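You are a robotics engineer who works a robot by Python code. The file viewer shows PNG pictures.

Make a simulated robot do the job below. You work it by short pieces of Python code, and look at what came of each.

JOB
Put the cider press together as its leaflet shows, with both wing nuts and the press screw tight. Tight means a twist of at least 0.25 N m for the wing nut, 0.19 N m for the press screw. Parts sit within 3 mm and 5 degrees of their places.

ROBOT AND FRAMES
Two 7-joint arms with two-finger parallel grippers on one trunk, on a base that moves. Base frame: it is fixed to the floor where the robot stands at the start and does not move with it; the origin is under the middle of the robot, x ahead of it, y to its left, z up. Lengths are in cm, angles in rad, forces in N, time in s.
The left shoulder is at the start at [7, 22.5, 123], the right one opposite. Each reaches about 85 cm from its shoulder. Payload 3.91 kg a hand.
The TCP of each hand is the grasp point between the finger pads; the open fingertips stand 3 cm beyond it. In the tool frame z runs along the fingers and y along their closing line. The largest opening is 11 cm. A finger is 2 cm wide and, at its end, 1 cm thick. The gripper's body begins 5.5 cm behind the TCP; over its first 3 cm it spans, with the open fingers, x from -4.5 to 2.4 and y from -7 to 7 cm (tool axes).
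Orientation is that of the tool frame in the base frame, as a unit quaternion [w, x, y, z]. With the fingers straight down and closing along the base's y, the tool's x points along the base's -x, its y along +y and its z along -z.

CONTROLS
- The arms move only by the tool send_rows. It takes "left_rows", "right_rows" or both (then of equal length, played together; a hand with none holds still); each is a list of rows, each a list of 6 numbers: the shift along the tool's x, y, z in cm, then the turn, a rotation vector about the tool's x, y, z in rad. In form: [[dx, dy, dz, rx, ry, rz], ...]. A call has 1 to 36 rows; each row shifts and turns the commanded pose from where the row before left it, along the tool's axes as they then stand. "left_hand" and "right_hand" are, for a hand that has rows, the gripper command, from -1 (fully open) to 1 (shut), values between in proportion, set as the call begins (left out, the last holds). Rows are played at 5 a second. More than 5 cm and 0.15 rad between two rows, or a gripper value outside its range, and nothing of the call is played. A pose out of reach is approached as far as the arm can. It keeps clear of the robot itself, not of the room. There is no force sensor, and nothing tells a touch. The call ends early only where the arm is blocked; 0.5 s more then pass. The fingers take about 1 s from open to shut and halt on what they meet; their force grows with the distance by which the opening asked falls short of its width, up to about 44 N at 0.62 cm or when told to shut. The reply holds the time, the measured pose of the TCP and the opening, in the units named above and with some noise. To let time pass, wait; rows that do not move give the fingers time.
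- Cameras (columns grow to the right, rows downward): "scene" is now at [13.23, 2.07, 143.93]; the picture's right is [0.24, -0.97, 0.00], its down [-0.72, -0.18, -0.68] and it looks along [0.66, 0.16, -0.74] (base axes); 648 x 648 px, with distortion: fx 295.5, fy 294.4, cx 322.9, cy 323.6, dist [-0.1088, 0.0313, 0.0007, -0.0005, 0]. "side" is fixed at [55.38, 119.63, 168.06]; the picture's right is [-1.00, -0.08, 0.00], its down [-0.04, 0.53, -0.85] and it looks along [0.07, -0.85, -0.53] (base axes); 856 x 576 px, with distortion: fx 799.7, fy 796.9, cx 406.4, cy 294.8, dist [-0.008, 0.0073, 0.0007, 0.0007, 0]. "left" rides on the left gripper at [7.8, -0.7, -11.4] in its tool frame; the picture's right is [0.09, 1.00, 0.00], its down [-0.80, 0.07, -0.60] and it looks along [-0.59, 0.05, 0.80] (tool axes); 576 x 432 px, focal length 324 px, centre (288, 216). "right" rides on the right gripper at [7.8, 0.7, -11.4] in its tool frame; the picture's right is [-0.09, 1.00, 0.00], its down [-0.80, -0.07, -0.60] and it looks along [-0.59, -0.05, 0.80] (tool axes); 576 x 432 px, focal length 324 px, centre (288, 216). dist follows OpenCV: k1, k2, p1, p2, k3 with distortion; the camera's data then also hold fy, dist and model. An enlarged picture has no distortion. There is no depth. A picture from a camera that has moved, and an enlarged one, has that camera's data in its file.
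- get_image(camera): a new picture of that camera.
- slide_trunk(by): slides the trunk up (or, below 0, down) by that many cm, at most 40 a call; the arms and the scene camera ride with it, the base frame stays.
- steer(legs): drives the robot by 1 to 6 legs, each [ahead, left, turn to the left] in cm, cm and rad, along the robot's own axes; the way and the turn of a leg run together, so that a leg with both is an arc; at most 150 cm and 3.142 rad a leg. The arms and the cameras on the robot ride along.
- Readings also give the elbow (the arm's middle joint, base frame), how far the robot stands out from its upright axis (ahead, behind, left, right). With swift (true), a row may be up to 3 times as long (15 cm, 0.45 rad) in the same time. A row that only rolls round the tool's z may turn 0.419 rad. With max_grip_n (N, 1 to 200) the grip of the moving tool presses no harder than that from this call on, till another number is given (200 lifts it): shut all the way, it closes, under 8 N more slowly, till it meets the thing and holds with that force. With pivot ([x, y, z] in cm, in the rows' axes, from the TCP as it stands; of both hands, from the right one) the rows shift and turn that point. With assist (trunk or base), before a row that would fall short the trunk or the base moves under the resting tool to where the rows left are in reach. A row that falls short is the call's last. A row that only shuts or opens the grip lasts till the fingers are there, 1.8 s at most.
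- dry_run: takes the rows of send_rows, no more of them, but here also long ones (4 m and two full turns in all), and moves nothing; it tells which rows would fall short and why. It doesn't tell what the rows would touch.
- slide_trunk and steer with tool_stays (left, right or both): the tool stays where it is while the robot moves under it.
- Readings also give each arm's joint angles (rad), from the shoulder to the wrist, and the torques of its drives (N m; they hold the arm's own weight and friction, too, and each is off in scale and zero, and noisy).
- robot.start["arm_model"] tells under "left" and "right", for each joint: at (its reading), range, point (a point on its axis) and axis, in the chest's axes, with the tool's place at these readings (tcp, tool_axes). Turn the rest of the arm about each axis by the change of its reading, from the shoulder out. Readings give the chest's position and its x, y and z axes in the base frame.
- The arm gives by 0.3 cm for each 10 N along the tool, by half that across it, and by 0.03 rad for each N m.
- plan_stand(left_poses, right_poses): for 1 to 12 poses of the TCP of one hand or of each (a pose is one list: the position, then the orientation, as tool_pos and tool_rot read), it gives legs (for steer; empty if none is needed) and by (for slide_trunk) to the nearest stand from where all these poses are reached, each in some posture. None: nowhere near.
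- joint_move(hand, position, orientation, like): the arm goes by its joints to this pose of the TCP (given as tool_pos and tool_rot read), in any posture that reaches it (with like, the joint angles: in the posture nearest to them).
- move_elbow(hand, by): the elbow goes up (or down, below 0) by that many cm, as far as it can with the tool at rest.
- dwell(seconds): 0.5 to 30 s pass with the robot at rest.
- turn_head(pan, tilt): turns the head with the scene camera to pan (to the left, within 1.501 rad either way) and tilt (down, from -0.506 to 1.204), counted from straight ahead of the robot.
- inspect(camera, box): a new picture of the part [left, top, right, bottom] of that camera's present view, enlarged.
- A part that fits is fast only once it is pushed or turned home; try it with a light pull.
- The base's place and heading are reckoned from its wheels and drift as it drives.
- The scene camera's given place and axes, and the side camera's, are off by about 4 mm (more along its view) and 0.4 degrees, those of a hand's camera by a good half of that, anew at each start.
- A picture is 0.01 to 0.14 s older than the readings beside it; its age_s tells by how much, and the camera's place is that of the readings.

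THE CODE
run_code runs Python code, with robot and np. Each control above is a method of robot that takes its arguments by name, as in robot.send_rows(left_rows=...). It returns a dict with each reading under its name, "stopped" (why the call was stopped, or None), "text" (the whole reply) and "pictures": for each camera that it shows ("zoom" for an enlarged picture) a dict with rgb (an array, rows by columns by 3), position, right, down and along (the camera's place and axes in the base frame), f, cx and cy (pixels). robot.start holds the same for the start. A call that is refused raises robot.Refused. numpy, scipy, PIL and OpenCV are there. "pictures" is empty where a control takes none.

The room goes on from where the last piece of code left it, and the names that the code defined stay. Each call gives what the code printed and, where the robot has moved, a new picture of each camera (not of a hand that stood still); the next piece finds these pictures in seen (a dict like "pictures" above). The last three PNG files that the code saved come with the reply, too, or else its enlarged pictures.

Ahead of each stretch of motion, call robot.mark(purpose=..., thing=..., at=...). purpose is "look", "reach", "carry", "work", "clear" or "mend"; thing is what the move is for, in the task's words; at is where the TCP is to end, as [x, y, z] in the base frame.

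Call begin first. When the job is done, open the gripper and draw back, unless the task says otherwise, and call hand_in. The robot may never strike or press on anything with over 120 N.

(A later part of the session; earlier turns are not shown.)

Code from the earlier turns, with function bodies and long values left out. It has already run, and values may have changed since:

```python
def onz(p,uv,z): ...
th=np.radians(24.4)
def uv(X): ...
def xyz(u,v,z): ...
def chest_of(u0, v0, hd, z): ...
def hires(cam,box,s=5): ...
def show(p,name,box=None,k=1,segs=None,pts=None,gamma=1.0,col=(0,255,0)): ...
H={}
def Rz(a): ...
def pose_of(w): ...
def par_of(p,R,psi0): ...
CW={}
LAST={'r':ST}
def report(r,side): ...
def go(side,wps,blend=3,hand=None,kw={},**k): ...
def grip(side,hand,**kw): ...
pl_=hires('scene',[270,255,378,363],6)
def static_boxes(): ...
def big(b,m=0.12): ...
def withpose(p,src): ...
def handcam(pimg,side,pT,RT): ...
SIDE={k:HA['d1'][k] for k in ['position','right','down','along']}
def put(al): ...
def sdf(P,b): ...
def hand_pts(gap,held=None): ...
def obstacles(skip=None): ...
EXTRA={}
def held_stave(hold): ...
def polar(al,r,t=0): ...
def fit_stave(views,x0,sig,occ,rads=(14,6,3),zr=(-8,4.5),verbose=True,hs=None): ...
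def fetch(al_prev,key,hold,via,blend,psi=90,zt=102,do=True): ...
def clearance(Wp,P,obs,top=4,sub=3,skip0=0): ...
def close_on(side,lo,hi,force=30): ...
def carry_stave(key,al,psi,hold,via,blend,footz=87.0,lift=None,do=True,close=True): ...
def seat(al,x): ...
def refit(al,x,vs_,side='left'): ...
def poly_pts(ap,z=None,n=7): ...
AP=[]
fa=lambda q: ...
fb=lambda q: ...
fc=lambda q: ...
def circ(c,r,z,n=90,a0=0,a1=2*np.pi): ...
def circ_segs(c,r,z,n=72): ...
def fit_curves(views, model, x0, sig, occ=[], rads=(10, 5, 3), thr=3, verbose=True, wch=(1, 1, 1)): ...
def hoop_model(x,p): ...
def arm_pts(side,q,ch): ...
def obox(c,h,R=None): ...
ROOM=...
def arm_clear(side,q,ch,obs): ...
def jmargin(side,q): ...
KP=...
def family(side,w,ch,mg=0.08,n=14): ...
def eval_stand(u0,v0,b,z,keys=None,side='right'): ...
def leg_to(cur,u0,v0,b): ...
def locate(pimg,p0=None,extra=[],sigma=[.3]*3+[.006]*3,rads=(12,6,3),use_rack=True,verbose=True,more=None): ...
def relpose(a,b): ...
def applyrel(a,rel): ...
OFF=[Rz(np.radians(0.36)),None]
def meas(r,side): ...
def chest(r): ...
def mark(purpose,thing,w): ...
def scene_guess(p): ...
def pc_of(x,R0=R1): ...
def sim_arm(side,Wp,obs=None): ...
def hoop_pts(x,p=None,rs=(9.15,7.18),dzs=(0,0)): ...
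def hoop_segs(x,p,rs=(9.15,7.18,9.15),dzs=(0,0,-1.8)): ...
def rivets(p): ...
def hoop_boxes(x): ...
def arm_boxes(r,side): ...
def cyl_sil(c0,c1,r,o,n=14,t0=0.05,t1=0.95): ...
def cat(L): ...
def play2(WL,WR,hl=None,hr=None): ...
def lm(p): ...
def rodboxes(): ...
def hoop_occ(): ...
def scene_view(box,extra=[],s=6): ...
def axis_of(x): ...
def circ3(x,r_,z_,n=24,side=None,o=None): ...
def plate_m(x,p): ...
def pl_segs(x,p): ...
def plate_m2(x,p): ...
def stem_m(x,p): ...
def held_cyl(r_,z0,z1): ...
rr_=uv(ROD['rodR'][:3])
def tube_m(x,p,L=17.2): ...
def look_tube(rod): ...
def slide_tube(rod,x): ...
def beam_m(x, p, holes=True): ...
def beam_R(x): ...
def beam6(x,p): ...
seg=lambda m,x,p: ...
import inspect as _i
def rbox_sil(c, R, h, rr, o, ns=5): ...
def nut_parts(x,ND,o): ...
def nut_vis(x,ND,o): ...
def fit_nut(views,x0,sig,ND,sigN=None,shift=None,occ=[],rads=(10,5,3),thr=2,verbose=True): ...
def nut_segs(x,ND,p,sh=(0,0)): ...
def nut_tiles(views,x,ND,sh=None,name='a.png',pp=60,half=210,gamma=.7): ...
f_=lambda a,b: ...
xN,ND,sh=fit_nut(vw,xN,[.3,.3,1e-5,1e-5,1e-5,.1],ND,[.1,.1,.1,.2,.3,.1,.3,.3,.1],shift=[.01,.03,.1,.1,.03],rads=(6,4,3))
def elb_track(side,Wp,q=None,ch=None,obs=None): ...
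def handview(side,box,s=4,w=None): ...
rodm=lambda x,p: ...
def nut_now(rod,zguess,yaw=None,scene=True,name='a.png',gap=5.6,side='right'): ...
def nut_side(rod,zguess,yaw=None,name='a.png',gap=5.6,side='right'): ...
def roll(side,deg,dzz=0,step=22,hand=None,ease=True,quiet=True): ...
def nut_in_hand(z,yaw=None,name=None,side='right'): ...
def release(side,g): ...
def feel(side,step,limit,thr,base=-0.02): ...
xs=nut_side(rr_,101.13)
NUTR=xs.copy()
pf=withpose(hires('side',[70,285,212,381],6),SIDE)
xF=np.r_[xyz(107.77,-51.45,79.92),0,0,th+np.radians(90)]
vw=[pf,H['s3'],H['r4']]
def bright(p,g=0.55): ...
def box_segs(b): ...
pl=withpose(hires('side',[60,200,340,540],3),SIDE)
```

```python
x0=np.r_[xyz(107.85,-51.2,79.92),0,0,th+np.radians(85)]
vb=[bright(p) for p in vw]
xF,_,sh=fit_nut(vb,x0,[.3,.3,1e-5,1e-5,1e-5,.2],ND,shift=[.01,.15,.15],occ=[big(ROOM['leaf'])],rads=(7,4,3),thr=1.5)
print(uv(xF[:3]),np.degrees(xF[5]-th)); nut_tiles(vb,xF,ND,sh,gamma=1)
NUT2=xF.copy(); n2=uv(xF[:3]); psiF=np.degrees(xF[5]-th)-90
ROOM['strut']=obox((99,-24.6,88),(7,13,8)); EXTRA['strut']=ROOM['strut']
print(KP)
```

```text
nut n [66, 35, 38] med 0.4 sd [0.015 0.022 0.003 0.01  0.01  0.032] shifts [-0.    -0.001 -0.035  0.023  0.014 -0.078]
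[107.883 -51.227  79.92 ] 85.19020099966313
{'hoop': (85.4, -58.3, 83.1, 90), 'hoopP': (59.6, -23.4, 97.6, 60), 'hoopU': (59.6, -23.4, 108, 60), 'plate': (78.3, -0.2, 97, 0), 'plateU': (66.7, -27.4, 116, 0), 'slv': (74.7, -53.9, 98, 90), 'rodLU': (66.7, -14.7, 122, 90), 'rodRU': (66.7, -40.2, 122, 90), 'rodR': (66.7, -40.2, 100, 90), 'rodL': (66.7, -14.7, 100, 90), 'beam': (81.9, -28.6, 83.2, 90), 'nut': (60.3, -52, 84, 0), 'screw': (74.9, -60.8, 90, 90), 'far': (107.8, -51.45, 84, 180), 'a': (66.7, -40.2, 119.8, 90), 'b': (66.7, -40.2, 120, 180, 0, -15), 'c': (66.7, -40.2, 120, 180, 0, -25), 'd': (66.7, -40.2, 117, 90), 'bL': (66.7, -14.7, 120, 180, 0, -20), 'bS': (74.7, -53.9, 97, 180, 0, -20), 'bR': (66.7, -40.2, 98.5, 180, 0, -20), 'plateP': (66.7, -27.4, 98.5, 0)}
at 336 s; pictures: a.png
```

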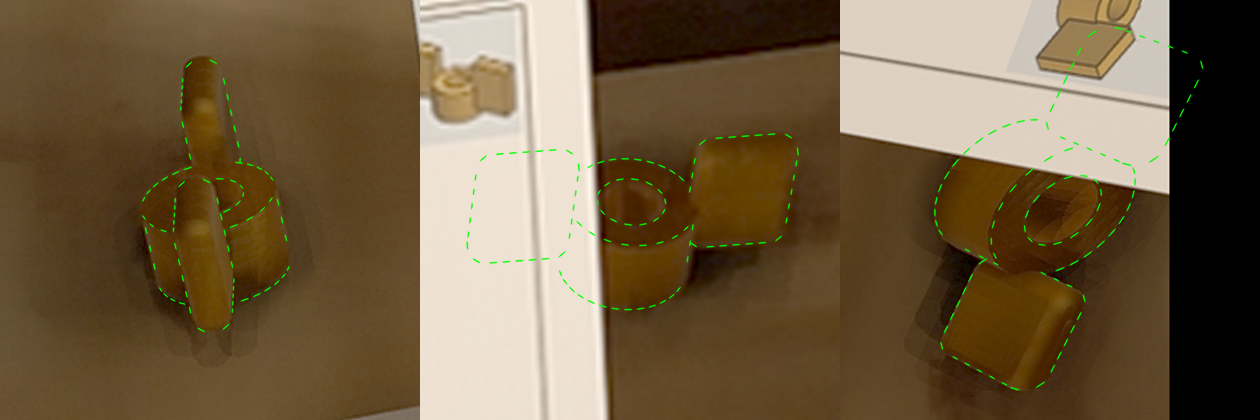

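```python
import time
wF=np.r_[n2[0],n2[1],83.62,175.2,0,0]
q=np.array(LAST['r']['right_joint angles']); P,A,T=arm_pts('right',q,chest(LAST['r'])); print(np.array([uv(p_) for p_ in P]).round(1),uv(T).round(1)); print(np.linalg.norm(np.diff(P,axis=0),axis=1))
t0=time.time(); res=[]
for u0 in (38,41,44):
  for v0 in (-16,-21,-26):
    for b in (5,20,35):
      for z in (122,128):
        ch=chest_of(u0,v0,24.4+b,z); F=family('right',wF,ch,n=8)
        if not F: continue
        m=np.array([jmargin('right',q) for q in F]); c=np.array([arm_clear('right',q,ch,ROOM)[0] for q in F]); i=int(np.argmax(m))
        res.append((u0,v0,b,z,round(m[i],2),round(c[i],1),round(c.min(),1),round(c.max(),1),F[i].round(2)))
print(time.time()-t0)
for r_ in res: print(*r_)
```

```text
[[ 38.7 -29.  142.2]
 [ 38.3 -36.  142.2]
 [ 41.7 -44.3 142. ]
 [ 51.3 -63.  140.8]
 [ 67.9 -41.6 131.6]
 [ 66.6 -40.6 124.3]
 [ 66.6 -40.6 118.8]] [ 66.5 -40.6 105.3]
[ 7.     8.998 21.099 28.575  7.501  5.5  ]
6.593034505844116
38 -16 20 122 0.28 -0.6 -1.4 -0.5 [ 1.49  0.76 -2.28  0.53 -1.07  0.6   1.95]
38 -16 20 128 0.11 -2.2 -2.4 -2.0 [ 1.31  0.65 -2.42  0.36 -0.82  0.78  2.14]
38 -16 35 122 0.37 0.5 0.0 1.8 [ 1.57  1.28 -2.19  0.83 -1.09  0.4  -4.37]
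38 -16 35 128 0.44 -0.2 -1.0 1.4 [ 1.3   1.18 -2.13  0.7  -0.91  0.5  -4.29]
38 -21 20 122 0.34 -0.2 -1.0 2.1 [ 1.53  0.75 -2.22  0.67 -1.09  0.49  2.05]
38 -21 20 128 0.22 -1.3 -1.6 -0.4 [ 1.38  0.65 -2.35  0.52 -0.88  0.63  2.18]
38 -21 35 122 0.36 0.8 0.3 2.1 [ 1.61  1.27 -2.17  0.96 -1.1   0.32 -4.25]
38 -21 35 128 0.48 0.6 -0.4 1.8 [ 1.3   1.18 -1.99  0.81 -0.99  0.36 -4.25]
38 -26 5 122 0.33 0.8 0.8 2.8 [ 0.94  0.13  0.08  0.58 -0.12 -1.53  0.14]
38 -26 20 122 0.37 0.0 -1.0 2.4 [ 1.55  0.71 -2.19  0.74 -1.1   0.44  2.15]
38 -26 20 128 0.31 -0.5 -1.1 1.0 [ 1.38  0.6  -2.22  0.56 -0.97  0.52  2.17]
38 -26 35 122 0.36 1.0 0.5 2.3 [ 1.63  1.23 -2.16  1.05 -1.11  0.28 -4.14]
38 -26 35 128 0.48 0.7 -0.0 2.1 [ 1.39  1.14 -2.08  0.92 -0.96  0.32 -4.11]
41 -16 20 122 0.37 0.4 -0.3 2.4 [ 1.57  0.94 -2.2   0.84 -1.09  0.4   2.  ]
41 -16 20 128 0.4 0.2 -0.8 2.1 [ 1.36  0.85 -2.12  0.65 -0.99  0.44  1.98]
41 -16 35 122 0.34 1.2 1.0 1.8 [ 1.62  1.43 -2.14  1.03 -1.12  0.26 -4.35]
41 -16 35 128 0.52 0.8 0.0 1.6 [ 1.28  1.33 -1.99  0.92 -0.95  0.34 -4.3 ]
41 -21 5 122 0.18 -1.5 -1.8 -1.2 [ 1.48  0.3  -2.38  0.43 -1.05  0.69  2.09]
41 -21 20 122 0.37 0.6 -0.3 2.4 [ 1.59  0.91 -2.17  0.94 -1.1   0.34  2.11]
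41 -21 20 128 0.46 0.6 -0.6 2.4 [ 1.39  0.83 -2.08  0.77 -1.01  0.35  2.08]
41 -21 35 122 0.34 1.4 1.0 2.1 [ 1.65  1.4  -2.14  1.15 -1.13  0.21 -4.23]
41 -21 35 128 0.49 1.2 0.5 1.9 [ 1.32  1.31 -1.96  1.03 -0.98  0.25 -4.2 ]
41 -26 5 122 0.24 -1.2 -1.8 -0.5 [ 1.5   0.25 -2.32  0.49 -1.08  0.62  2.16]
41 -26 20 122 0.36 0.8 -0.1 2.4 [ 1.59  0.85 -2.14  0.99 -1.1   0.3   2.21]
41 -26 20 128 0.44 0.9 -0.3 2.4 [ 1.4   0.78 -2.05  0.83 -1.03  0.29  2.17]
41 -26 35 122 0.34 1.5 1.1 2.3 [ 1.66  1.34 -2.13  1.22 -1.13  0.17 -4.1 ]
41 -26 35 128 0.5 1.3 0.7 2.2 [ 1.41  1.25 -2.07  1.12 -0.96  0.22 -4.07]
44 -16 5 122 0.35 0.1 -1.1 2.4 [ 1.53  0.54 -2.18  0.67 -1.11  0.46  1.99]
44 -16 5 128 0.24 -0.9 -1.2 -0.2 [ 1.39  0.43 -2.33  0.5  -0.93  0.6   2.08]
44 -16 20 122 0.37 1.0 0.5 2.4 [ 1.62  1.08 -2.16  1.05 -1.1   0.28  2.04]
44 -16 20 128 0.48 0.9 0.1 2.3 [ 1.4   1.   -2.07  0.91 -0.99  0.3   2.03]
44 -16 35 122 0.32 1.6 1.6 1.7 [ 1.75  1.55 -2.2   1.2  -1.15  0.16 -4.34]
44 -16 35 128 0.53 1.2 0.8 1.5 [ 1.29  1.45 -1.97  1.11 -0.94  0.25 -4.27]
44 -21 5 122 0.34 0.4 -0.8 2.4 [ 1.54  0.51 -2.14  0.76 -1.13  0.39  2.09]
44 -21 5 128 0.31 -0.0 -1.0 1.9 [ 1.39  0.4  -2.18  0.56 -1.02  0.45  2.08]
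44 -21 20 122 0.36 1.2 0.4 2.4 [ 1.62  1.03 -2.14  1.14 -1.11  0.24  2.16]
44 -21 20 128 0.46 1.2 0.2 2.4 [ 1.42  0.96 -2.05  1.   -1.01  0.23  2.13]
44 -21 35 122 0.32 1.8 1.7 2.0 [ 1.77  1.51 -2.21  1.31 -1.15  0.12 -4.2 ]
44 -21 35 128 0.5 1.5 1.2 1.9 [ 1.32  1.42 -1.95  1.21 -0.96  0.17 -4.16]
44 -26 5 122 0.36 0.1 -0.9 2.3 [ 1.57  0.44 -2.2   0.84 -1.08  0.41  2.24]
44 -26 5 128 0.37 0.3 -0.7 2.5 [ 1.4   0.35 -2.15  0.62 -1.04  0.4   2.17]
44 -26 20 122 0.35 1.3 0.6 2.4 [ 1.62  0.96 -2.11  1.19 -1.11  0.21  2.27]
44 -26 20 128 0.44 1.4 0.4 2.4 [ 1.42  0.9  -2.02  1.05 -1.02  0.19  2.23]
44 -26 35 122 0.33 1.8 1.7 2.2 [ 1.77  1.44 -2.22  1.38 -1.13  0.11 -4.06]
44 -26 35 128 0.5 1.7 1.3 2.2 [ 1.43  1.35 -2.05  1.28 -0.96  0.14 -4.04]
at 336 s; pictures: none, as the robot has not moved
```

```python
dirW=np.array([np.cos(np.radians(85.2)),np.sin(np.radians(85.2))])
wF=np.r_[n2[:2]-1.8*dirW,83.62,175.2,0,0]
K2={'rodL':(66.7,-14.65,105.3,0),'rodLU':(66.7,-14.65,109.5,0),'cen':(66.7,-27.45,108.5,0),'cenU':(66.7,-27.45,114,0),'scr':(74.8,-60.8,90,0),'scrU':(72,-48,114,0)}
def best(w,ch):
    F=family('right',w,ch,n=6)
    if not F: return '   --   '
    m=np.array([jmargin('right',q) for q in F]); i=int(np.argmax(m)); return '%.2f/%3.0f'%(m[i],arm_clear('right',F[i],ch,ROOM)[0])
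t0=time.time()
for u0,v0,b in [(38,-16,20),(38,-21,20),(38,-21,30),(38,-26,20),(41,-16,12),(41,-16,20),(41,-21,12),(41,-21,20),(44,-12,5),(44,-16,5),(44,-16,12)]:
    s=''
    for z in (124,128,132):
        ch=chest_of(u0,v0,24.4+b,z); F=family('right',wF,ch,n=8)
        if not F: s+=' | --'; continue
        m=np.array([jmargin('right',q) for q in F]); c=np.array([arm_clear('right',q,ch,ROOM)[0] for q in F]); i=int(np.argmax(m))
        s+=' | z%d %.2f c%.1f (%.1f..%.1f)'%(z,m[i],c[i],c.min(),c.max())
    print((u0,v0,b),s)
    for z in (128,143):
        ch=chest_of(u0,v0,24.4+b,z); print('     z',z,'  '.join(k+' '+best(w,ch) for k,w in K2.items()))
print(time.time()-t0)
```

```text
(38, -16, 20)  | z124 0.17 c-0.8 (-1.2..-0.5) | z128 0.06 c-1.8 (-1.9..-1.8) | --
     z 128 rodL    --     rodLU    --     cen    --     cenU    --     scr 0.54/  2  scrU    --   
     z 143 rodL 0.28/ 26  rodLU 0.20/ 27  cen    --     cenU    --     scr 0.73/  3  scrU 0.09/  2
(38, -21, 20)  | z124 0.32 c0.5 (-0.2..1.8) | z128 0.20 c-0.5 (-0.7..0.0) | z132 0.01 c-1.7 (-2.0..-1.7)
     z 128 rodL 0.21/ 27  rodLU 0.21/ 26  cen    --     cenU    --     scr 0.45/ -3  scrU    --   
     z 143 rodL 0.40/ 27  rodLU 0.32/ 27  cen    --     cenU    --     scr 0.78/ -1  scrU    --   
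(38, -21, 30)  | z124 0.39 c1.7 (0.7..2.9) | z128 0.45 c1.2 (0.3..2.8) | z132 0.33 c0.2 (-0.2..1.7)
     z 128 rodL 0.08/ 25  rodLU    --     cen    --     cenU    --     scr 0.36/  1  scrU    --   
     z 143 rodL 0.29/ 23  rodLU 0.21/ 24  cen    --     cenU    --     scr 0.62/  3  scrU    --   
(38, -26, 20)  | z124 0.36 c1.0 (0.3..2.9) | z128 0.30 c0.5 (-0.1..1.9) | z132 0.14 c-0.7 (-0.8..-0.7)
     z 128 rodL 0.36/ 22  rodLU 0.37/ 22  cen    --     cenU    --     scr 0.36/ -8  scrU    --   
     z 143 rodL 0.44/ 22  rodLU 0.46/ 22  cen 0.15/ 16  cenU    --     scr 0.72/ -6  scrU    --   
(41, -16, 12)  | z124 0.25 c0.2 (-0.5..0.4) | z128 0.13 c-0.9 (-1.1..-0.9) | --
     z 128 rodL 0.11/ 28  rodLU 0.10/ 26  cen    --     cenU    --     scr 0.47/  0  scrU    --   
     z 143 rodL 0.32/ 26  rodLU 0.23/ 26  cen    --     cenU    --     scr 0.82/  1  scrU    --   
(41, -16, 20)  | z124 0.38 c1.6 (0.5..2.7) | z128 0.36 c1.1 (0.1..2.6) | z132 0.22 c-0.3 (-0.5..0.4)
     z 128 rodL    --     rodLU    --     cen    --     cenU    --     scr 0.47/  3  scrU    --   
     z 143 rodL 0.23/ 23  rodLU 0.14/ 23  cen    --     cenU    --     scr 0.68/  3  scrU    --   
(41, -21, 12)  | z124 0.36 c0.9 (-0.1..2.8) | z128 0.24 c0.0 (-0.2..1.0) | z132 0.09 c-1.0 (-1.2..-1.0)
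     z 128 rodL 0.27/ 25  rodLU 0.26/ 25  cen    --     cenU    --     scr 0.41/ -5  scrU    --   
     z 143 rodL 0.42/ 25  rodLU 0.37/ 25  cen 0.08/ 15  cenU    --     scr 0.77/ -4  scrU    --   
(41, -21, 20)  | z124 0.39 c1.7 (1.0..2.9) | z128 0.46 c1.7 (0.7..2.8) | z132 0.36 c0.8 (0.3..2.7)
     z 128 rodL 0.17/ 25  rodLU 0.16/ 27  cen    --     cenU    --     scr 0.39/ -3  scrU    --   
     z 143 rodL 0.35/ 25  rodLU 0.28/ 24  cen    --     cenU    --     scr 0.73/ -2  scrU    --   
(44, -12, 5)  | z124 0.19 c-0.4 (-0.9..-0.3) | z128 0.03 c-1.4 (-1.6..-1.4) | --
     z 128 rodL    --     rodLU    --     cen    --     cenU    --     scr 0.42/  3  scrU    --   
     z 143 rodL 0.25/ 26  rodLU 0.16/ 26  cen    --     cenU    --     scr 0.83/  3  scrU 0.09/  3
(44, -16, 5)  | z124 0.33 c0.8 (-0.3..2.0) | z128 0.21 c-0.2 (-0.5..0.2) | --
     z 128 rodL 0.14/ 28  rodLU 0.13/ 26  cen    --     cenU    --     scr 0.40/ -1  scrU    --   
     z 143 rodL 0.33/ 26  rodLU 0.26/ 26  cen    --     cenU    --     scr 0.82/ -0  scrU    --   
(44, -16, 12)  | z124 0.39 c1.6 (0.5..2.8) | z128 0.42 c1.6 (0.2..2.7) | z132 0.29 c0.6 (0.0..1.7)
     z 128 rodL    --     rodLU    --     cen    --     cenU    --     scr 0.46/  0  scrU    --   
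     z 143 rodL 0.27/ 23  rodLU 0.19/ 23  cen    --     cenU    --     scr 0.77/  1  scrU    --   
36.093443393707275
at 336 s; pictures: none, as the robot has not moved
```

```python
def arm_clear_all(side,q,ch,obs,keys=('leaf','wallR','wallB')):
    return {k:round(float(arm_clear(side,q,ch,{k:obs[k]})[0]),1) for k in keys}
for u0,v0,b,z in [(41,-19,22,128),(43,-19,30,128),(44,-19,20,130),(44,-20,35,132)]:
    ch=chest_of(u0,v0,24.4+b,z); print((u0,v0,b,z))
    for q in family('right',wF,ch,n=10)[::2]:
        P=arm_pts('right',q,ch)[0]; print('  ',q.round(2),'elb',uv(P[3]).round(0),'w5',uv(P[4]).round(1),arm_clear_all('right',q,ch,ROOM))
```

```text
(41, -19, 22, 128)
   [ 1.51  0.9  -2.41  0.84 -0.81  0.51  2.2 ] elb [ 82. -51. 125.] w5 [105.8 -49.9 109.2] {'leaf': 0.6, 'wallR': 15.6, 'wallB': 3.0}
   [ 1.42  0.92 -2.2   0.79 -0.93  0.43  2.08] elb [ 82. -52. 124.] w5 [106.5 -50.2 109.4] {'leaf': 1.3, 'wallR': 15.2, 'wallB': 3.0}
   [ 1.33  0.93 -1.99  0.73 -1.04  0.33  1.96] elb [ 82. -52. 123.] w5 [107.  -50.7 109.7] {'leaf': 1.9, 'wallR': 15.0, 'wallB': 3.0}
   [ 1.25  0.93 -1.77  0.67 -1.13  0.23  1.85] elb [ 81. -52. 121.] w5 [107.4 -51.4 109.9] {'leaf': 2.6, 'wallR': 14.9, 'wallB': 3.0}
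   [ 1.16  0.92 -1.55  0.61 -1.2   0.1   1.75] elb [ 81. -52. 120.] w5 [107.7 -52.3 110.1] {'leaf': 3.2, 'wallR': 15.0, 'wallB': 2.7}
   [ 1.09  0.91 -1.33  0.56 -1.25 -0.04  1.65] elb [ 81. -52. 119.] w5 [107.7 -53.3 110.1] {'leaf': 3.8, 'wallR': 15.1, 'wallB': 2.7}
(43, -19, 30, 128)
   [ 1.61  1.22 -2.42  1.08 -0.83  0.36  2.17] elb [ 84. -54. 127.] w5 [106.4 -50.7 109.6] {'leaf': 1.7, 'wallR': 13.1, 'wallB': 3.0}
   [ 1.47  1.25 -2.19  1.05 -0.91  0.3   2.09] elb [ 83. -54. 126.] w5 [106.8 -51.  109.8] {'leaf': 2.1, 'wallR': 12.5, 'wallB': 3.0}
   [ 1.32  1.27 -1.96  1.03 -0.99  0.24  2.02] elb [ 83. -55. 125.] w5 [107.1 -51.4 109.9] {'leaf': 2.5, 'wallR': 12.1, 'wallB': 3.0}
   [ 1.17  1.28 -1.73  1.01 -1.05  0.18  1.96] elb [ 82. -55. 124.] w5 [107.3 -51.7 110. ] {'leaf': 2.8, 'wallR': 11.8, 'wallB': 3.0}
   [ 1.02  1.28 -1.49  0.98 -1.1   0.12  1.9 ] elb [ 82. -55. 123.] w5 [107.5 -52.2 110.1] {'leaf': 3.1, 'wallR': 11.6, 'wallB': 2.9}
   [ 0.86  1.27 -1.26  0.96 -1.16  0.04  1.85] elb [ 82. -55. 121.] w5 [107.7 -52.7 110.1] {'leaf': 3.5, 'wallR': 11.5, 'wallB': 2.7}
(44, -19, 20, 130)
   [ 1.5   0.92 -2.39  0.96 -0.78  0.42  2.24] elb [ 84. -53. 127.] w5 [106.1 -50.5 109.5] {'leaf': 1.3, 'wallR': 13.6, 'wallB': 3.0}
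   [ 1.41  0.95 -2.18  0.92 -0.89  0.34  2.12] elb [ 83. -54. 126.] w5 [106.6 -50.8 109.7] {'leaf': 1.8, 'wallR': 12.9, 'wallB': 3.0}
   [ 1.3   0.97 -1.96  0.87 -0.99  0.25  2.01] elb [ 83. -54. 124.] w5 [107.1 -51.3 109.9] {'leaf': 2.4, 'wallR': 12.5, 'wallB': 3.0}
   [ 1.2   0.98 -1.74  0.83 -1.08  0.15  1.91] elb [ 82. -54. 123.] w5 [107.4 -51.9 110. ] {'leaf': 3.0, 'wallR': 12.2, 'wallB': 3.0}
   [ 1.09  0.97 -1.51  0.79 -1.15  0.04  1.82] elb [ 82. -55. 122.] w5 [107.7 -52.7 110.1] {'leaf': 3.5, 'wallR': 12.1, 'wallB': 2.7}
   [ 0.99  0.96 -1.28  0.75 -1.21 -0.08  1.73] elb [ 81. -55. 120.] w5 [107.8 -53.6 110.1] {'leaf': 3.9, 'wallR': 12.1, 'wallB': 2.6}
(44, -20, 35, 132)
   [ 1.51  1.3  -2.46  1.11 -0.67  0.35 -4.03] elb [ 86. -53. 130.] w5 [106.3 -50.9 109.7] {'leaf': 1.8, 'wallR': 13.7, 'wallB': 3.0}
   [ 1.36  1.33 -2.23  1.09 -0.75  0.31 -4.1 ] elb [ 86. -54. 129.] w5 [106.6 -51.  109.8] {'leaf': 2.0, 'wallR': 13.1, 'wallB': 3.0}
   [ 1.2   1.35 -2.    1.07 -0.81  0.27 -4.17] elb [ 85. -54. 128.] w5 [106.8 -51.2 109.8] {'leaf': 2.3, 'wallR': 12.6, 'wallB': 3.0}
   [ 1.03  1.36 -1.77  1.06 -0.87  0.23 -4.22] elb [ 85. -54. 127.] w5 [107.1 -51.5 109.9] {'leaf': 2.5, 'wallR': 12.3, 'wallB': 3.0}
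   [ 0.86  1.36 -1.53  1.04 -0.92  0.19 -4.27] elb [ 84. -55. 127.] w5 [107.2 -51.7 110. ] {'leaf': 2.8, 'wallR': 12.0, 'wallB': 3.0}
   [ 0.69  1.35 -1.3   1.02 -0.97  0.14 -4.32] elb [ 84. -55. 126.] w5 [107.4 -52.  110. ] {'leaf': 3.0, 'wallR': 11.7, 'wallB': 3.0}
at 336 s; pictures: none, as the robot has not moved
```

```python
wF=np.r_[n2[:2]-2.0*dirW,83.62,-184.8,0,0]
for u0,v0,b in [(43,-19,30),(44,-20,35),(44,-20,45),(46,-20,35),(46,-20,45)]:
    s=''
    for z in (132,137,142):
        ch=chest_of(u0,v0,24.4+b,z); F=family('right',wF,ch,n=8)
        if not F: s+=' | --'; continue
        m=np.array([jmargin('right',q) for q in F]); c=np.array([arm_clear('right',q,ch,{'l':ROOM['leaf']})[0] for q in F]); i=int(np.argmax(m))
        s+=' | z%d %.2f c%.1f (%.1f..%.1f) q4 %.2f'%(z,m[i],c[i],c.min(),c.max(),F[i][3])
    print((u0,v0,b),s)
pb=withpose(hires('side',[480,120,800,576],2),SIDE)
c_,Rc_=chest(LAST['r']); S=[]
for z in (80,):
    for x_ in (-20,-15,-10,-5,0,5): S.append((np.r_[c_[:2],z]+Rc_@[x_,-6,0],np.r_[c_[:2],z]+Rc_@[x_,6,0]))
S.append((np.r_[c_[:2],0],np.r_[c_[:2],142]))
show(pb,'a.png',segs=S,gamma=.6)
```

```text
(43, -19, 30)  | z132 0.58 c2.2 (1.4..3.3) q4 0.92 | z137 0.48 c1.6 (0.9..3.0) q4 0.73 | z142 0.26 c0.2 (0.1..0.4) q4 0.51
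(44, -20, 35)  | z132 0.63 c2.5 (1.9..3.0) q4 1.06 | z137 0.65 c2.0 (1.4..2.8) q4 0.90 | z142 0.44 c1.0 (0.9..2.3) q4 0.69
(44, -20, 45)  | z132 0.81 c2.0 (2.0..2.0) q4 1.15 | z137 0.74 c1.6 (1.4..1.8) q4 0.99 | z142 0.53 c1.0 (1.0..1.3) q4 0.78
(46, -20, 35)  | z132 0.65 c2.8 (2.3..3.1) q4 1.17 | z137 0.76 c2.5 (1.8..2.9) q4 1.01 | z142 0.56 c1.9 (1.5..2.6) q4 0.81
(46, -20, 45)  | z132 0.87 c2.2 (2.2..2.4) q4 1.25 | z137 0.85 c2.0 (1.8..2.0) q4 1.10 | z142 0.65 c1.5 (1.5..1.7) q4 0.90
at 336 s; pictures: a.png
```

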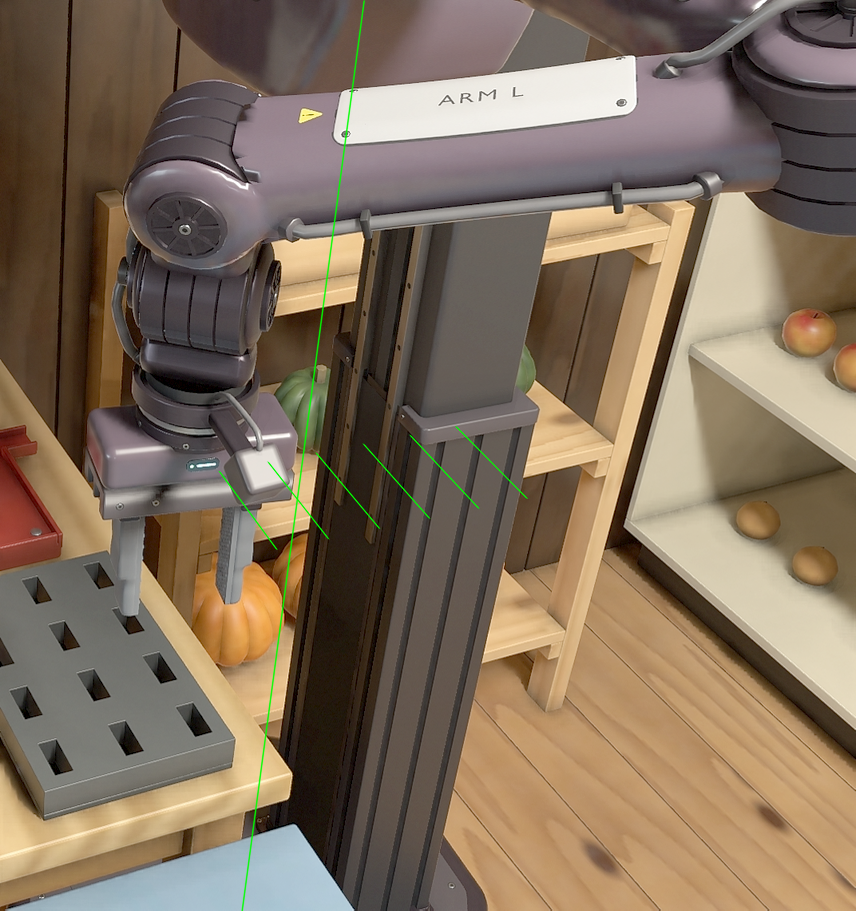

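```python
for u0,v0,b in [(46,-23,30),(46,-24,35),(47,-24,25),(47,-24,30),(47,-24,35)]:
    s=''
    for z in (136,142):
        ch=chest_of(u0,v0,24.4+b,z); F=family('right',wF,ch,n=8)
        if not F: s+=' | --'; continue
        m=np.array([jmargin('right',q) for q in F]); c=np.array([arm_clear('right',q,ch,{'l':ROOM['leaf']})[0] for q in F]); i=int(np.argmax(m))
        s+=' | z%d %.2f c%.1f (%.1f..%.1f) q4 %.2f j7 %.2f'%(z,m[i],c[i],c.min(),c.max(),F[i][3],F[i][6])
    print((u0,v0,b),s)
p0=robot.start['pictures']['scene']
show(p0,'a.png',[250,330,648,648],k=3,gamma=.5,segs=circ_segs(xyz(46.5,-23,0),26.5,0.)+circ_segs(xyz(32.66,-12.68,0),26.5,0.))
p0=H['s1']; show(p0,'b.png',k=1000/p0['rgb'].shape[1],gamma=.5,segs=circ_segs(xyz(46.5,-23,0),26.5,0.))
```

```text
(46, -23, 30)  | z136 0.66 c3.0 (2.2..3.6) q4 1.04 j7 2.15 | z142 0.55 c2.2 (1.7..3.3) q4 0.80 j7 2.23
(46, -24, 35)  | z136 0.69 c3.0 (2.3..3.4) q4 1.12 j7 -4.11 | z142 0.64 c2.4 (1.9..3.1) q4 0.89 j7 -4.04
(47, -24, 25)  | z136 0.62 c3.1 (2.3..3.9) q4 1.05 j7 2.19 | z142 0.54 c2.5 (1.9..3.7) q4 0.79 j7 2.19
(47, -24, 30)  | z136 0.66 c3.2 (2.5..3.7) q4 1.11 j7 2.18 | z142 0.62 c2.7 (2.0..3.5) q4 0.87 j7 2.19
(47, -24, 35)  | z136 0.71 c3.1 (2.5..3.4) q4 1.17 j7 -4.09 | z142 0.69 c2.7 (2.1..3.2) q4 0.94 j7 -4.08
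at 336 s; pictures: a.png, b.png
```

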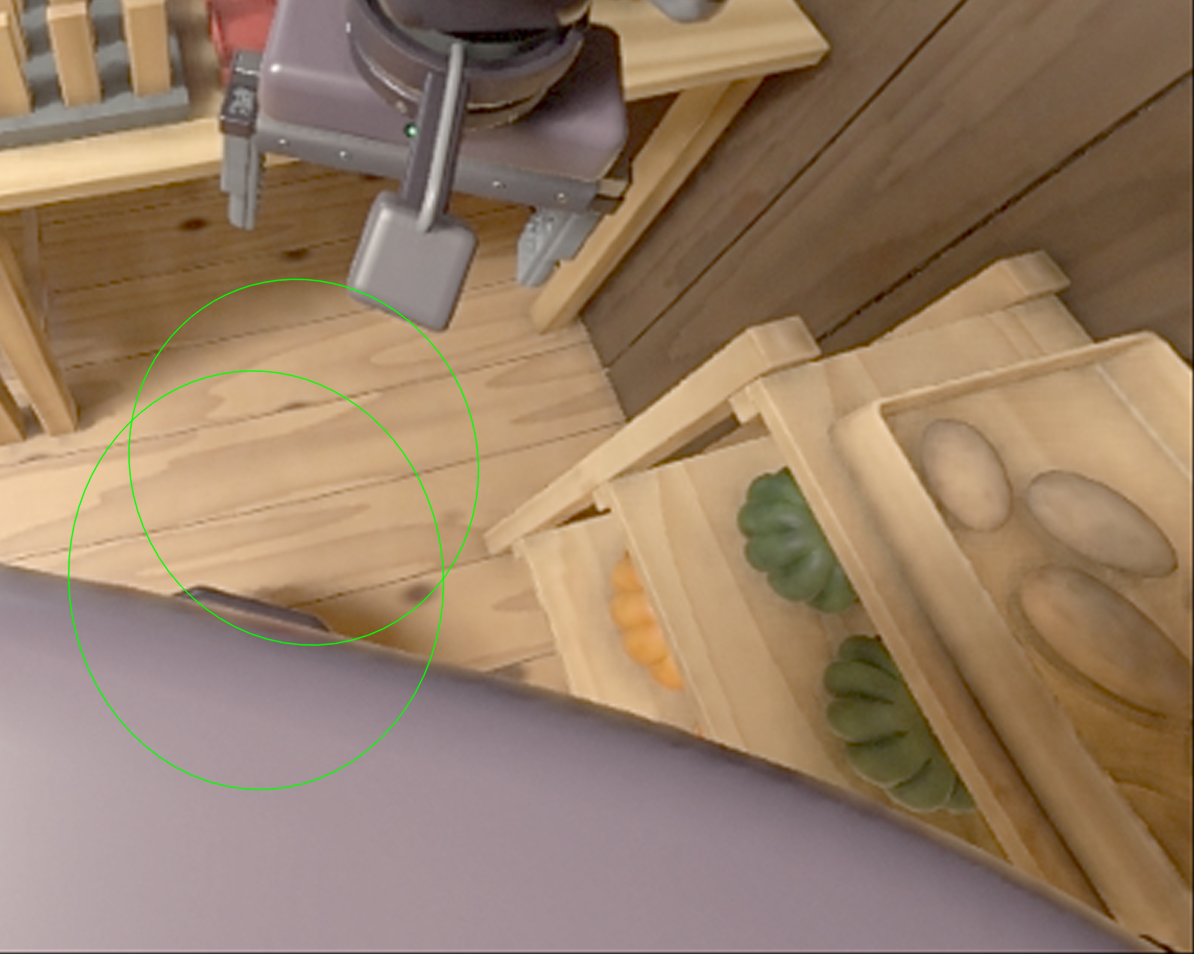

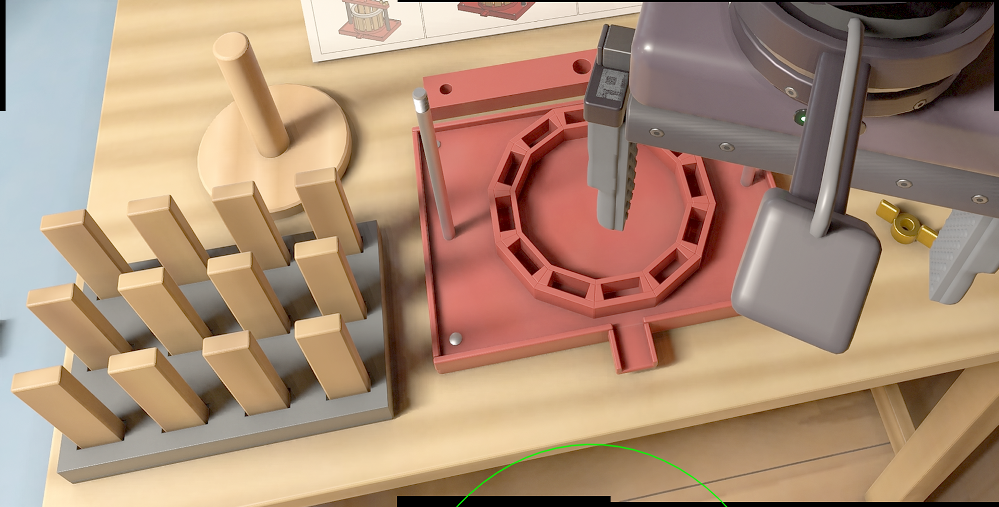

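```python
print(robot.start['stands out'])
p0=robot.start['pictures']['scene']
print('post foot',uv(onz(p0,(250+490/3,330+550/3),0.)),uv(onz(p0,(250+488/3,330+535/3),0.)))
for z in (10,15,20,25): print(z,[onz(p0,(250+a/3,330+b/3),float(z)).round(1) for a,b in [(178,595),(197,587),(312,617),(330,630)]])
c_=chest(LAST['r'])[0]
pw=withpose(robot.get_image(camera='side')['pictures']['side'],SIDE)
show(pw,'a.png',[500,430,800,576],k=3.5,gamma=.5,segs=circ_segs(c_,26.5,15.)+circ_segs(c_,26.5,25.))
ph=handcam(robot.get_image(camera='right')['pictures']['right'],'right',*pose_of(CW['right']))
show(ph,'b.png',[330,0,576,260],k=4,gamma=.5,segs=circ_segs(c_,26.5,15.)+circ_segs(c_,26.5,25.))
```

```text
[43.5, 26.5, 46.9, 36.3]
post foot [ 26.559 -45.719   0.   ] [ 28.479 -46.133   0.   ]
10 [array([26.6, 10.7, 10. ]), array([28.1,  8.5, 10. ]), array([28.2, -6.6, 10. ]), array([27.3, -9.1, 10. ])]
15 [array([26.1, 10.3, 15. ]), array([27.5,  8.3, 15. ]), array([27.6, -6.3, 15. ]), array([26.7, -8.7, 15. ])]
20 [array([25.6, 10. , 20. ]), array([26.9,  8. , 20. ]), array([27.1, -5.9, 20. ]), array([26.2, -8.2, 20. ])]
25 [array([25.1,  9.7, 25. ]), array([26.4,  7.8, 25. ]), array([26.5, -5.6, 25. ]), array([25.7, -7.8, 25. ])]
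at 336 s; pictures: a.png, b.png
```

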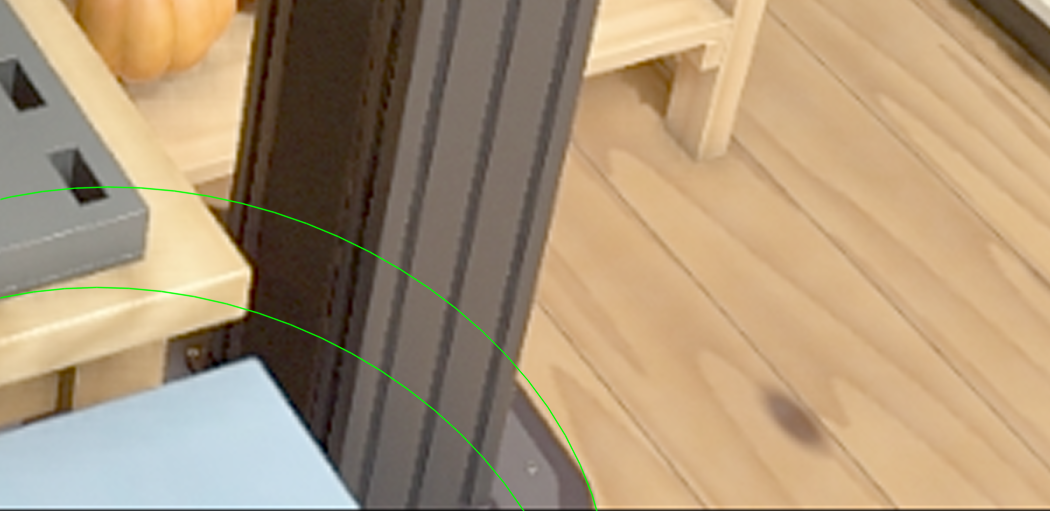

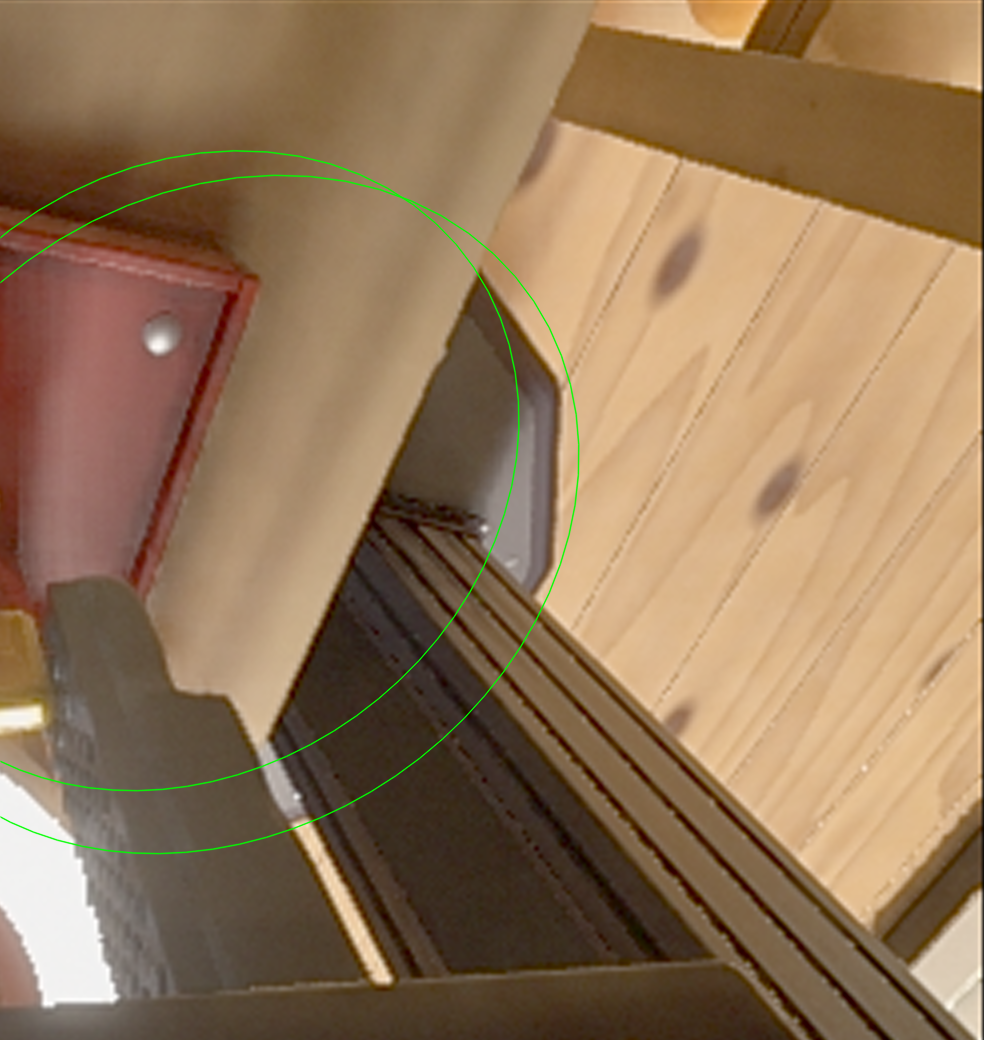

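```python
print(OFF)
EXTRA['nutR']=(xyz(*rr_[:2],102.45),beam_R(NUTR),np.array([2.7,1.06,1.32]))
c0=CW['right'].copy(); wU=c0.copy(); wU[2]=112
mark('clear','wing nut',wU)
r=grip('right',-1,max_grip_n=200)
assert r['right_finger_gap']>8
r=go('right',[wU],v=12)
xs=nut_side(rr_,101.13,yaw=-72+90,gap=11)
```

```text
[array([[ 1.   , -0.006,  0.   ],
       [ 0.006,  1.   ,  0.   ],
       [ 0.   ,  0.   ,  1.   ]]), array([ 0.291, -0.334,  0.   ])]
right t 337.6 stop None meas [ 66.761 -40.55  105.19  -74.863  -0.251  -0.261] err [ 0.139 -0.157 -0.056  0.137 -0.251 -0.261] gap 10.99 q [ 1.52  1.13 -1.9   2.13 -1.25 -0.22  0.65] elb [ 51. -63. 141.] chest z 142.1
right t 339.3 stop None meas [ 66.812 -40.584 111.99  -74.863  -0.251  -0.261] err [ 0.19  -0.191 -0.01   0.137 -0.251 -0.261] gap 10.99 q [ 1.79  1.16 -1.96  2.24 -1.37 -0.04  0.74] elb [ 50. -63. 144.] chest z 142.06
nut z 101.131 yaw-90 -72.3 hand psi -75.0 TCPcmd-nut 10.869 side shift 0.001
at 339 s; pictures: scene, right, side, a.png
```

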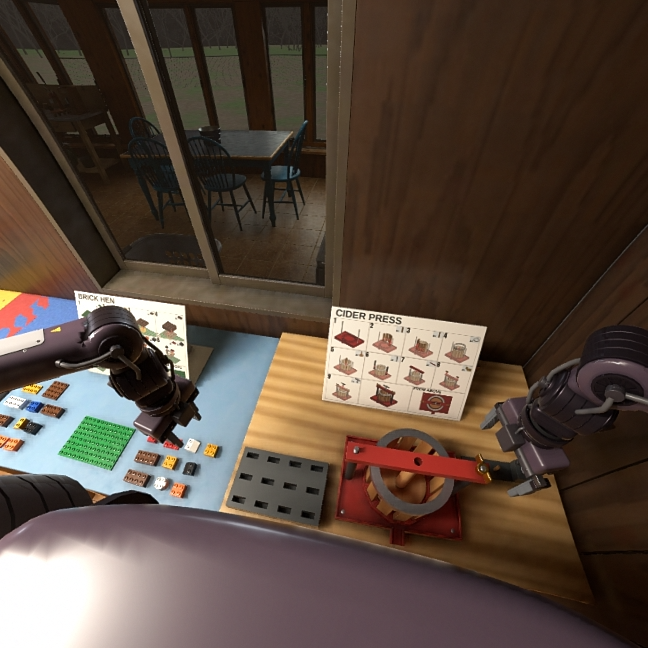

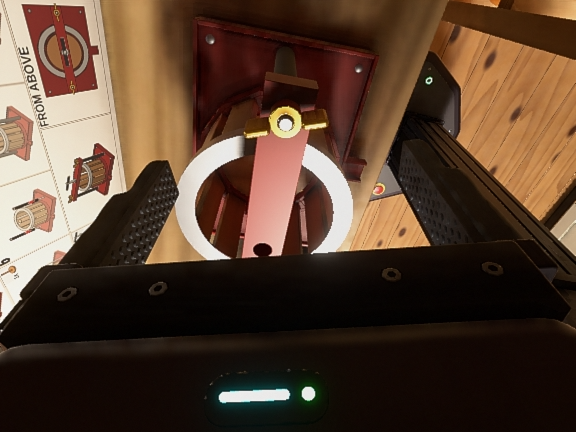

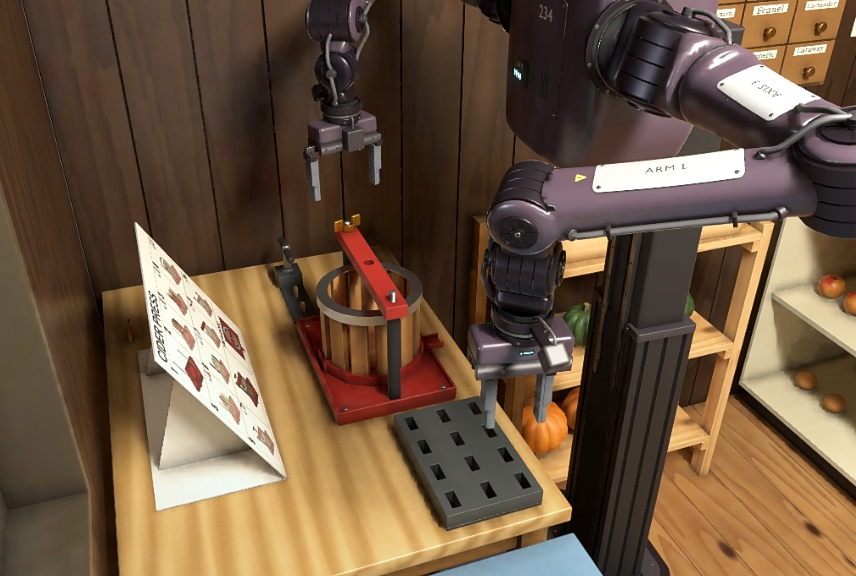

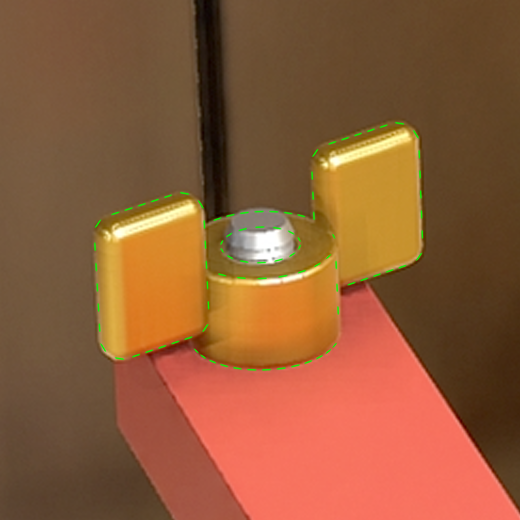

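```python
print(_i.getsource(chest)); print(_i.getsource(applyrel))
def true_stand(r):
    x,y,h=r['robot x, y, heading']; p=OFF[0]@[x,y,0]+OFF[1]; return [p[0],p[1],h+np.arctan2(OFF[0][1,0],OFF[0][0,0])]
r0=LAST['r']; cur=true_stand(r0); HOME=cur; print(uv(np.r_[cur[:2],0]),np.degrees(cur[2]-th))
leg=leg_to(cur,46,-20,33); print(leg)
CW0={k:v.copy() for k,v in CW.items()}
def carried(w,a,b):
    p,R=pose_of(w); D=Rz(b[2]-a[2]); p2=np.r_[b[:2],0]+D@(p-np.r_[a[:2],0]); return par_of(p2,D@R,w[3]+np.degrees(b[2]-a[2]))
tgt=[*xyz(46,-20,0)[:2],th+np.radians(33)]
mark('reach','wing nut',carried(CW['right'],cur,tgt))
r=robot.steer(legs=[leg]); LAST['r']=r; print(r['text'][:900])
new=true_stand(r); print(uv(np.r_[new[:2],0]),np.degrees(new[2]-th))
for s in CW: CW[s]=carried(CW0[s],cur,new); report(r,s)
```

```text
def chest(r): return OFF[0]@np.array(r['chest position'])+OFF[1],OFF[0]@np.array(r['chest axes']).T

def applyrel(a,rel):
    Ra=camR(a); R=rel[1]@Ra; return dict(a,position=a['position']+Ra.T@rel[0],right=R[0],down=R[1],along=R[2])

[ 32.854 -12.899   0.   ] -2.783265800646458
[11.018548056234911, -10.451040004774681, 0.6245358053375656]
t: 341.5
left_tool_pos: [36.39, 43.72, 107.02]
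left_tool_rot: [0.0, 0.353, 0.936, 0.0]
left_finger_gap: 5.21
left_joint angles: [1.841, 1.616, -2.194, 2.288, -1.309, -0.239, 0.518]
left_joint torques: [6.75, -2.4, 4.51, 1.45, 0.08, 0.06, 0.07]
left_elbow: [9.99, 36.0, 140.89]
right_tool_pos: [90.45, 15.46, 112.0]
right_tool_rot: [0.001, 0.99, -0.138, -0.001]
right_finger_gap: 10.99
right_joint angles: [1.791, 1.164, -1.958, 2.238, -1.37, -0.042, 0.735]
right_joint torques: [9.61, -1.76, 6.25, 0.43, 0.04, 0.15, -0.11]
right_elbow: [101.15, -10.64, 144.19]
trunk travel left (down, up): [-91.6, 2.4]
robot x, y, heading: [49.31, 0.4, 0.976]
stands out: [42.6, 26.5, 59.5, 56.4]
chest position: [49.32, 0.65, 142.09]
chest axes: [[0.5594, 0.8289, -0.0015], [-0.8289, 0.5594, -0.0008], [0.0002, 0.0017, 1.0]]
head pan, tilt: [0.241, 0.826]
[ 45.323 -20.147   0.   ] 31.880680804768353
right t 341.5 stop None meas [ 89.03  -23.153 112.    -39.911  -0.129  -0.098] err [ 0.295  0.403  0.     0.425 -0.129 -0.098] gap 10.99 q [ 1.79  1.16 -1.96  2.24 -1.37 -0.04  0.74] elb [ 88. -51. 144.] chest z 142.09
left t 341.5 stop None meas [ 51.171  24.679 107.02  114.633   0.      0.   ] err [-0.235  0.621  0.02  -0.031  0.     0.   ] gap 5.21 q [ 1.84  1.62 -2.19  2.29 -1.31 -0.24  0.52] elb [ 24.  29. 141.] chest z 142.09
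at 342 s; pictures: scene, right, left, side
```

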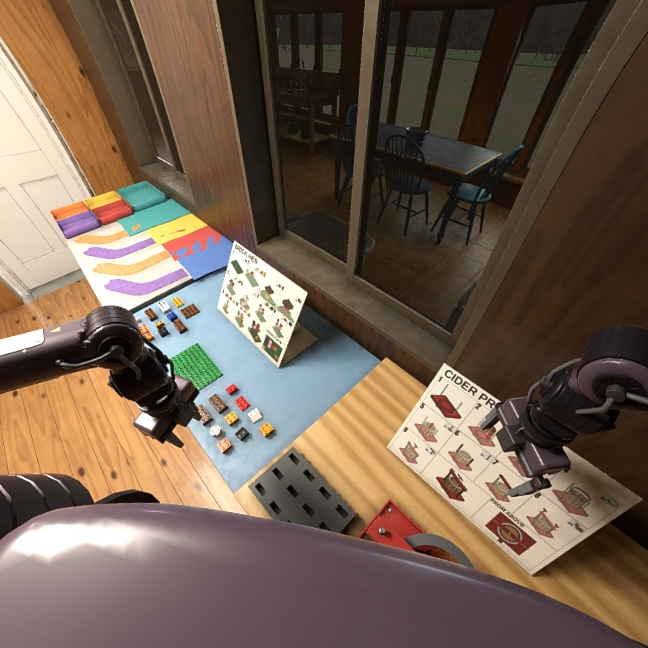

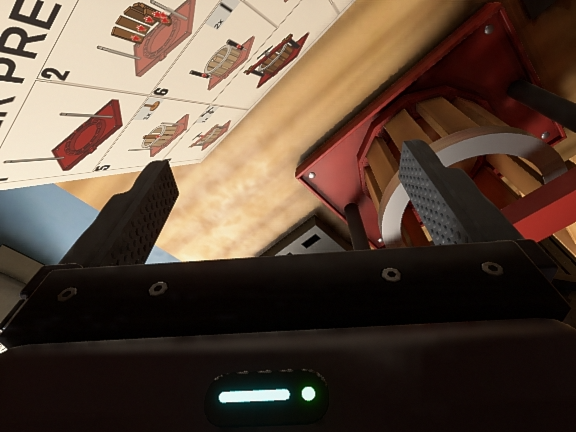

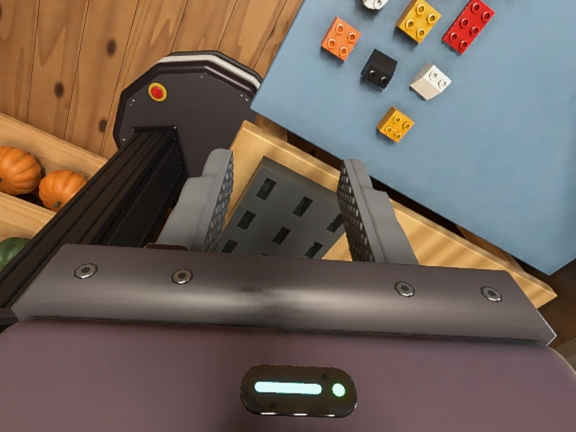

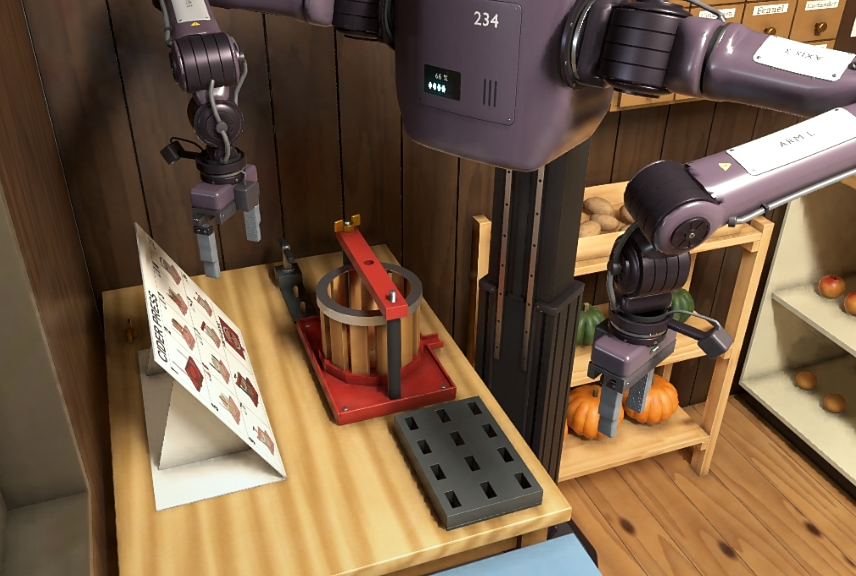

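```python
r=LAST['r']
p=hires('scene',[240,430,480,575],4); g=scene_guess(p)
ex=arm_boxes(r,'left')+arm_boxes(r,'right')+hoop_occ()+[big(EXTRA['beam'])]
c_,Rc_=chest(r); ex.append((c_+Rc_@[0,0,-2],Rc_,np.array([14.,24,16])))
pl_=locate(p,g,extra=ex,sigma=[1,1,.15,.002,.002,.02],rads=(20,10,5,3),more=lm)
S=[]
for P,T in lm(pl_)+[poly_pts(a) for a in AP]: S+=[(a-.1*t,a+.1*t) for a,t in zip(P,T)]
for b in static_boxes(): S+=box_segs(b)
show(pl_,'a.png',segs=S,k=1.2)
pf=robot.get_image(camera='scene')['pictures']['scene']
pf2=dict(pf,**{k:pl_[k] for k in ['position','right','down','along']})
show(pf2,'b.png',[324,324,648,648],k=3,segs=box_segs(ROOM['leaf']))
```

```text
Traceback (most recent call last):
  File "code127", line 5, in <module>
    pl_=locate(p,g,extra=ex,sigma=[1,1,.15,.002,.002,.02],rads=(20,10,5,3),more=lm)
  File "code60", line 17, in locate
    PP,Q,N=map(np.concatenate,(PP,Q,N)); c=max(.7,rad/5)
    ^^^^^^
ValueError: need at least one array to concatenate
at 342 s; pictures: 653_zoom.png, 654_zoom.png
```

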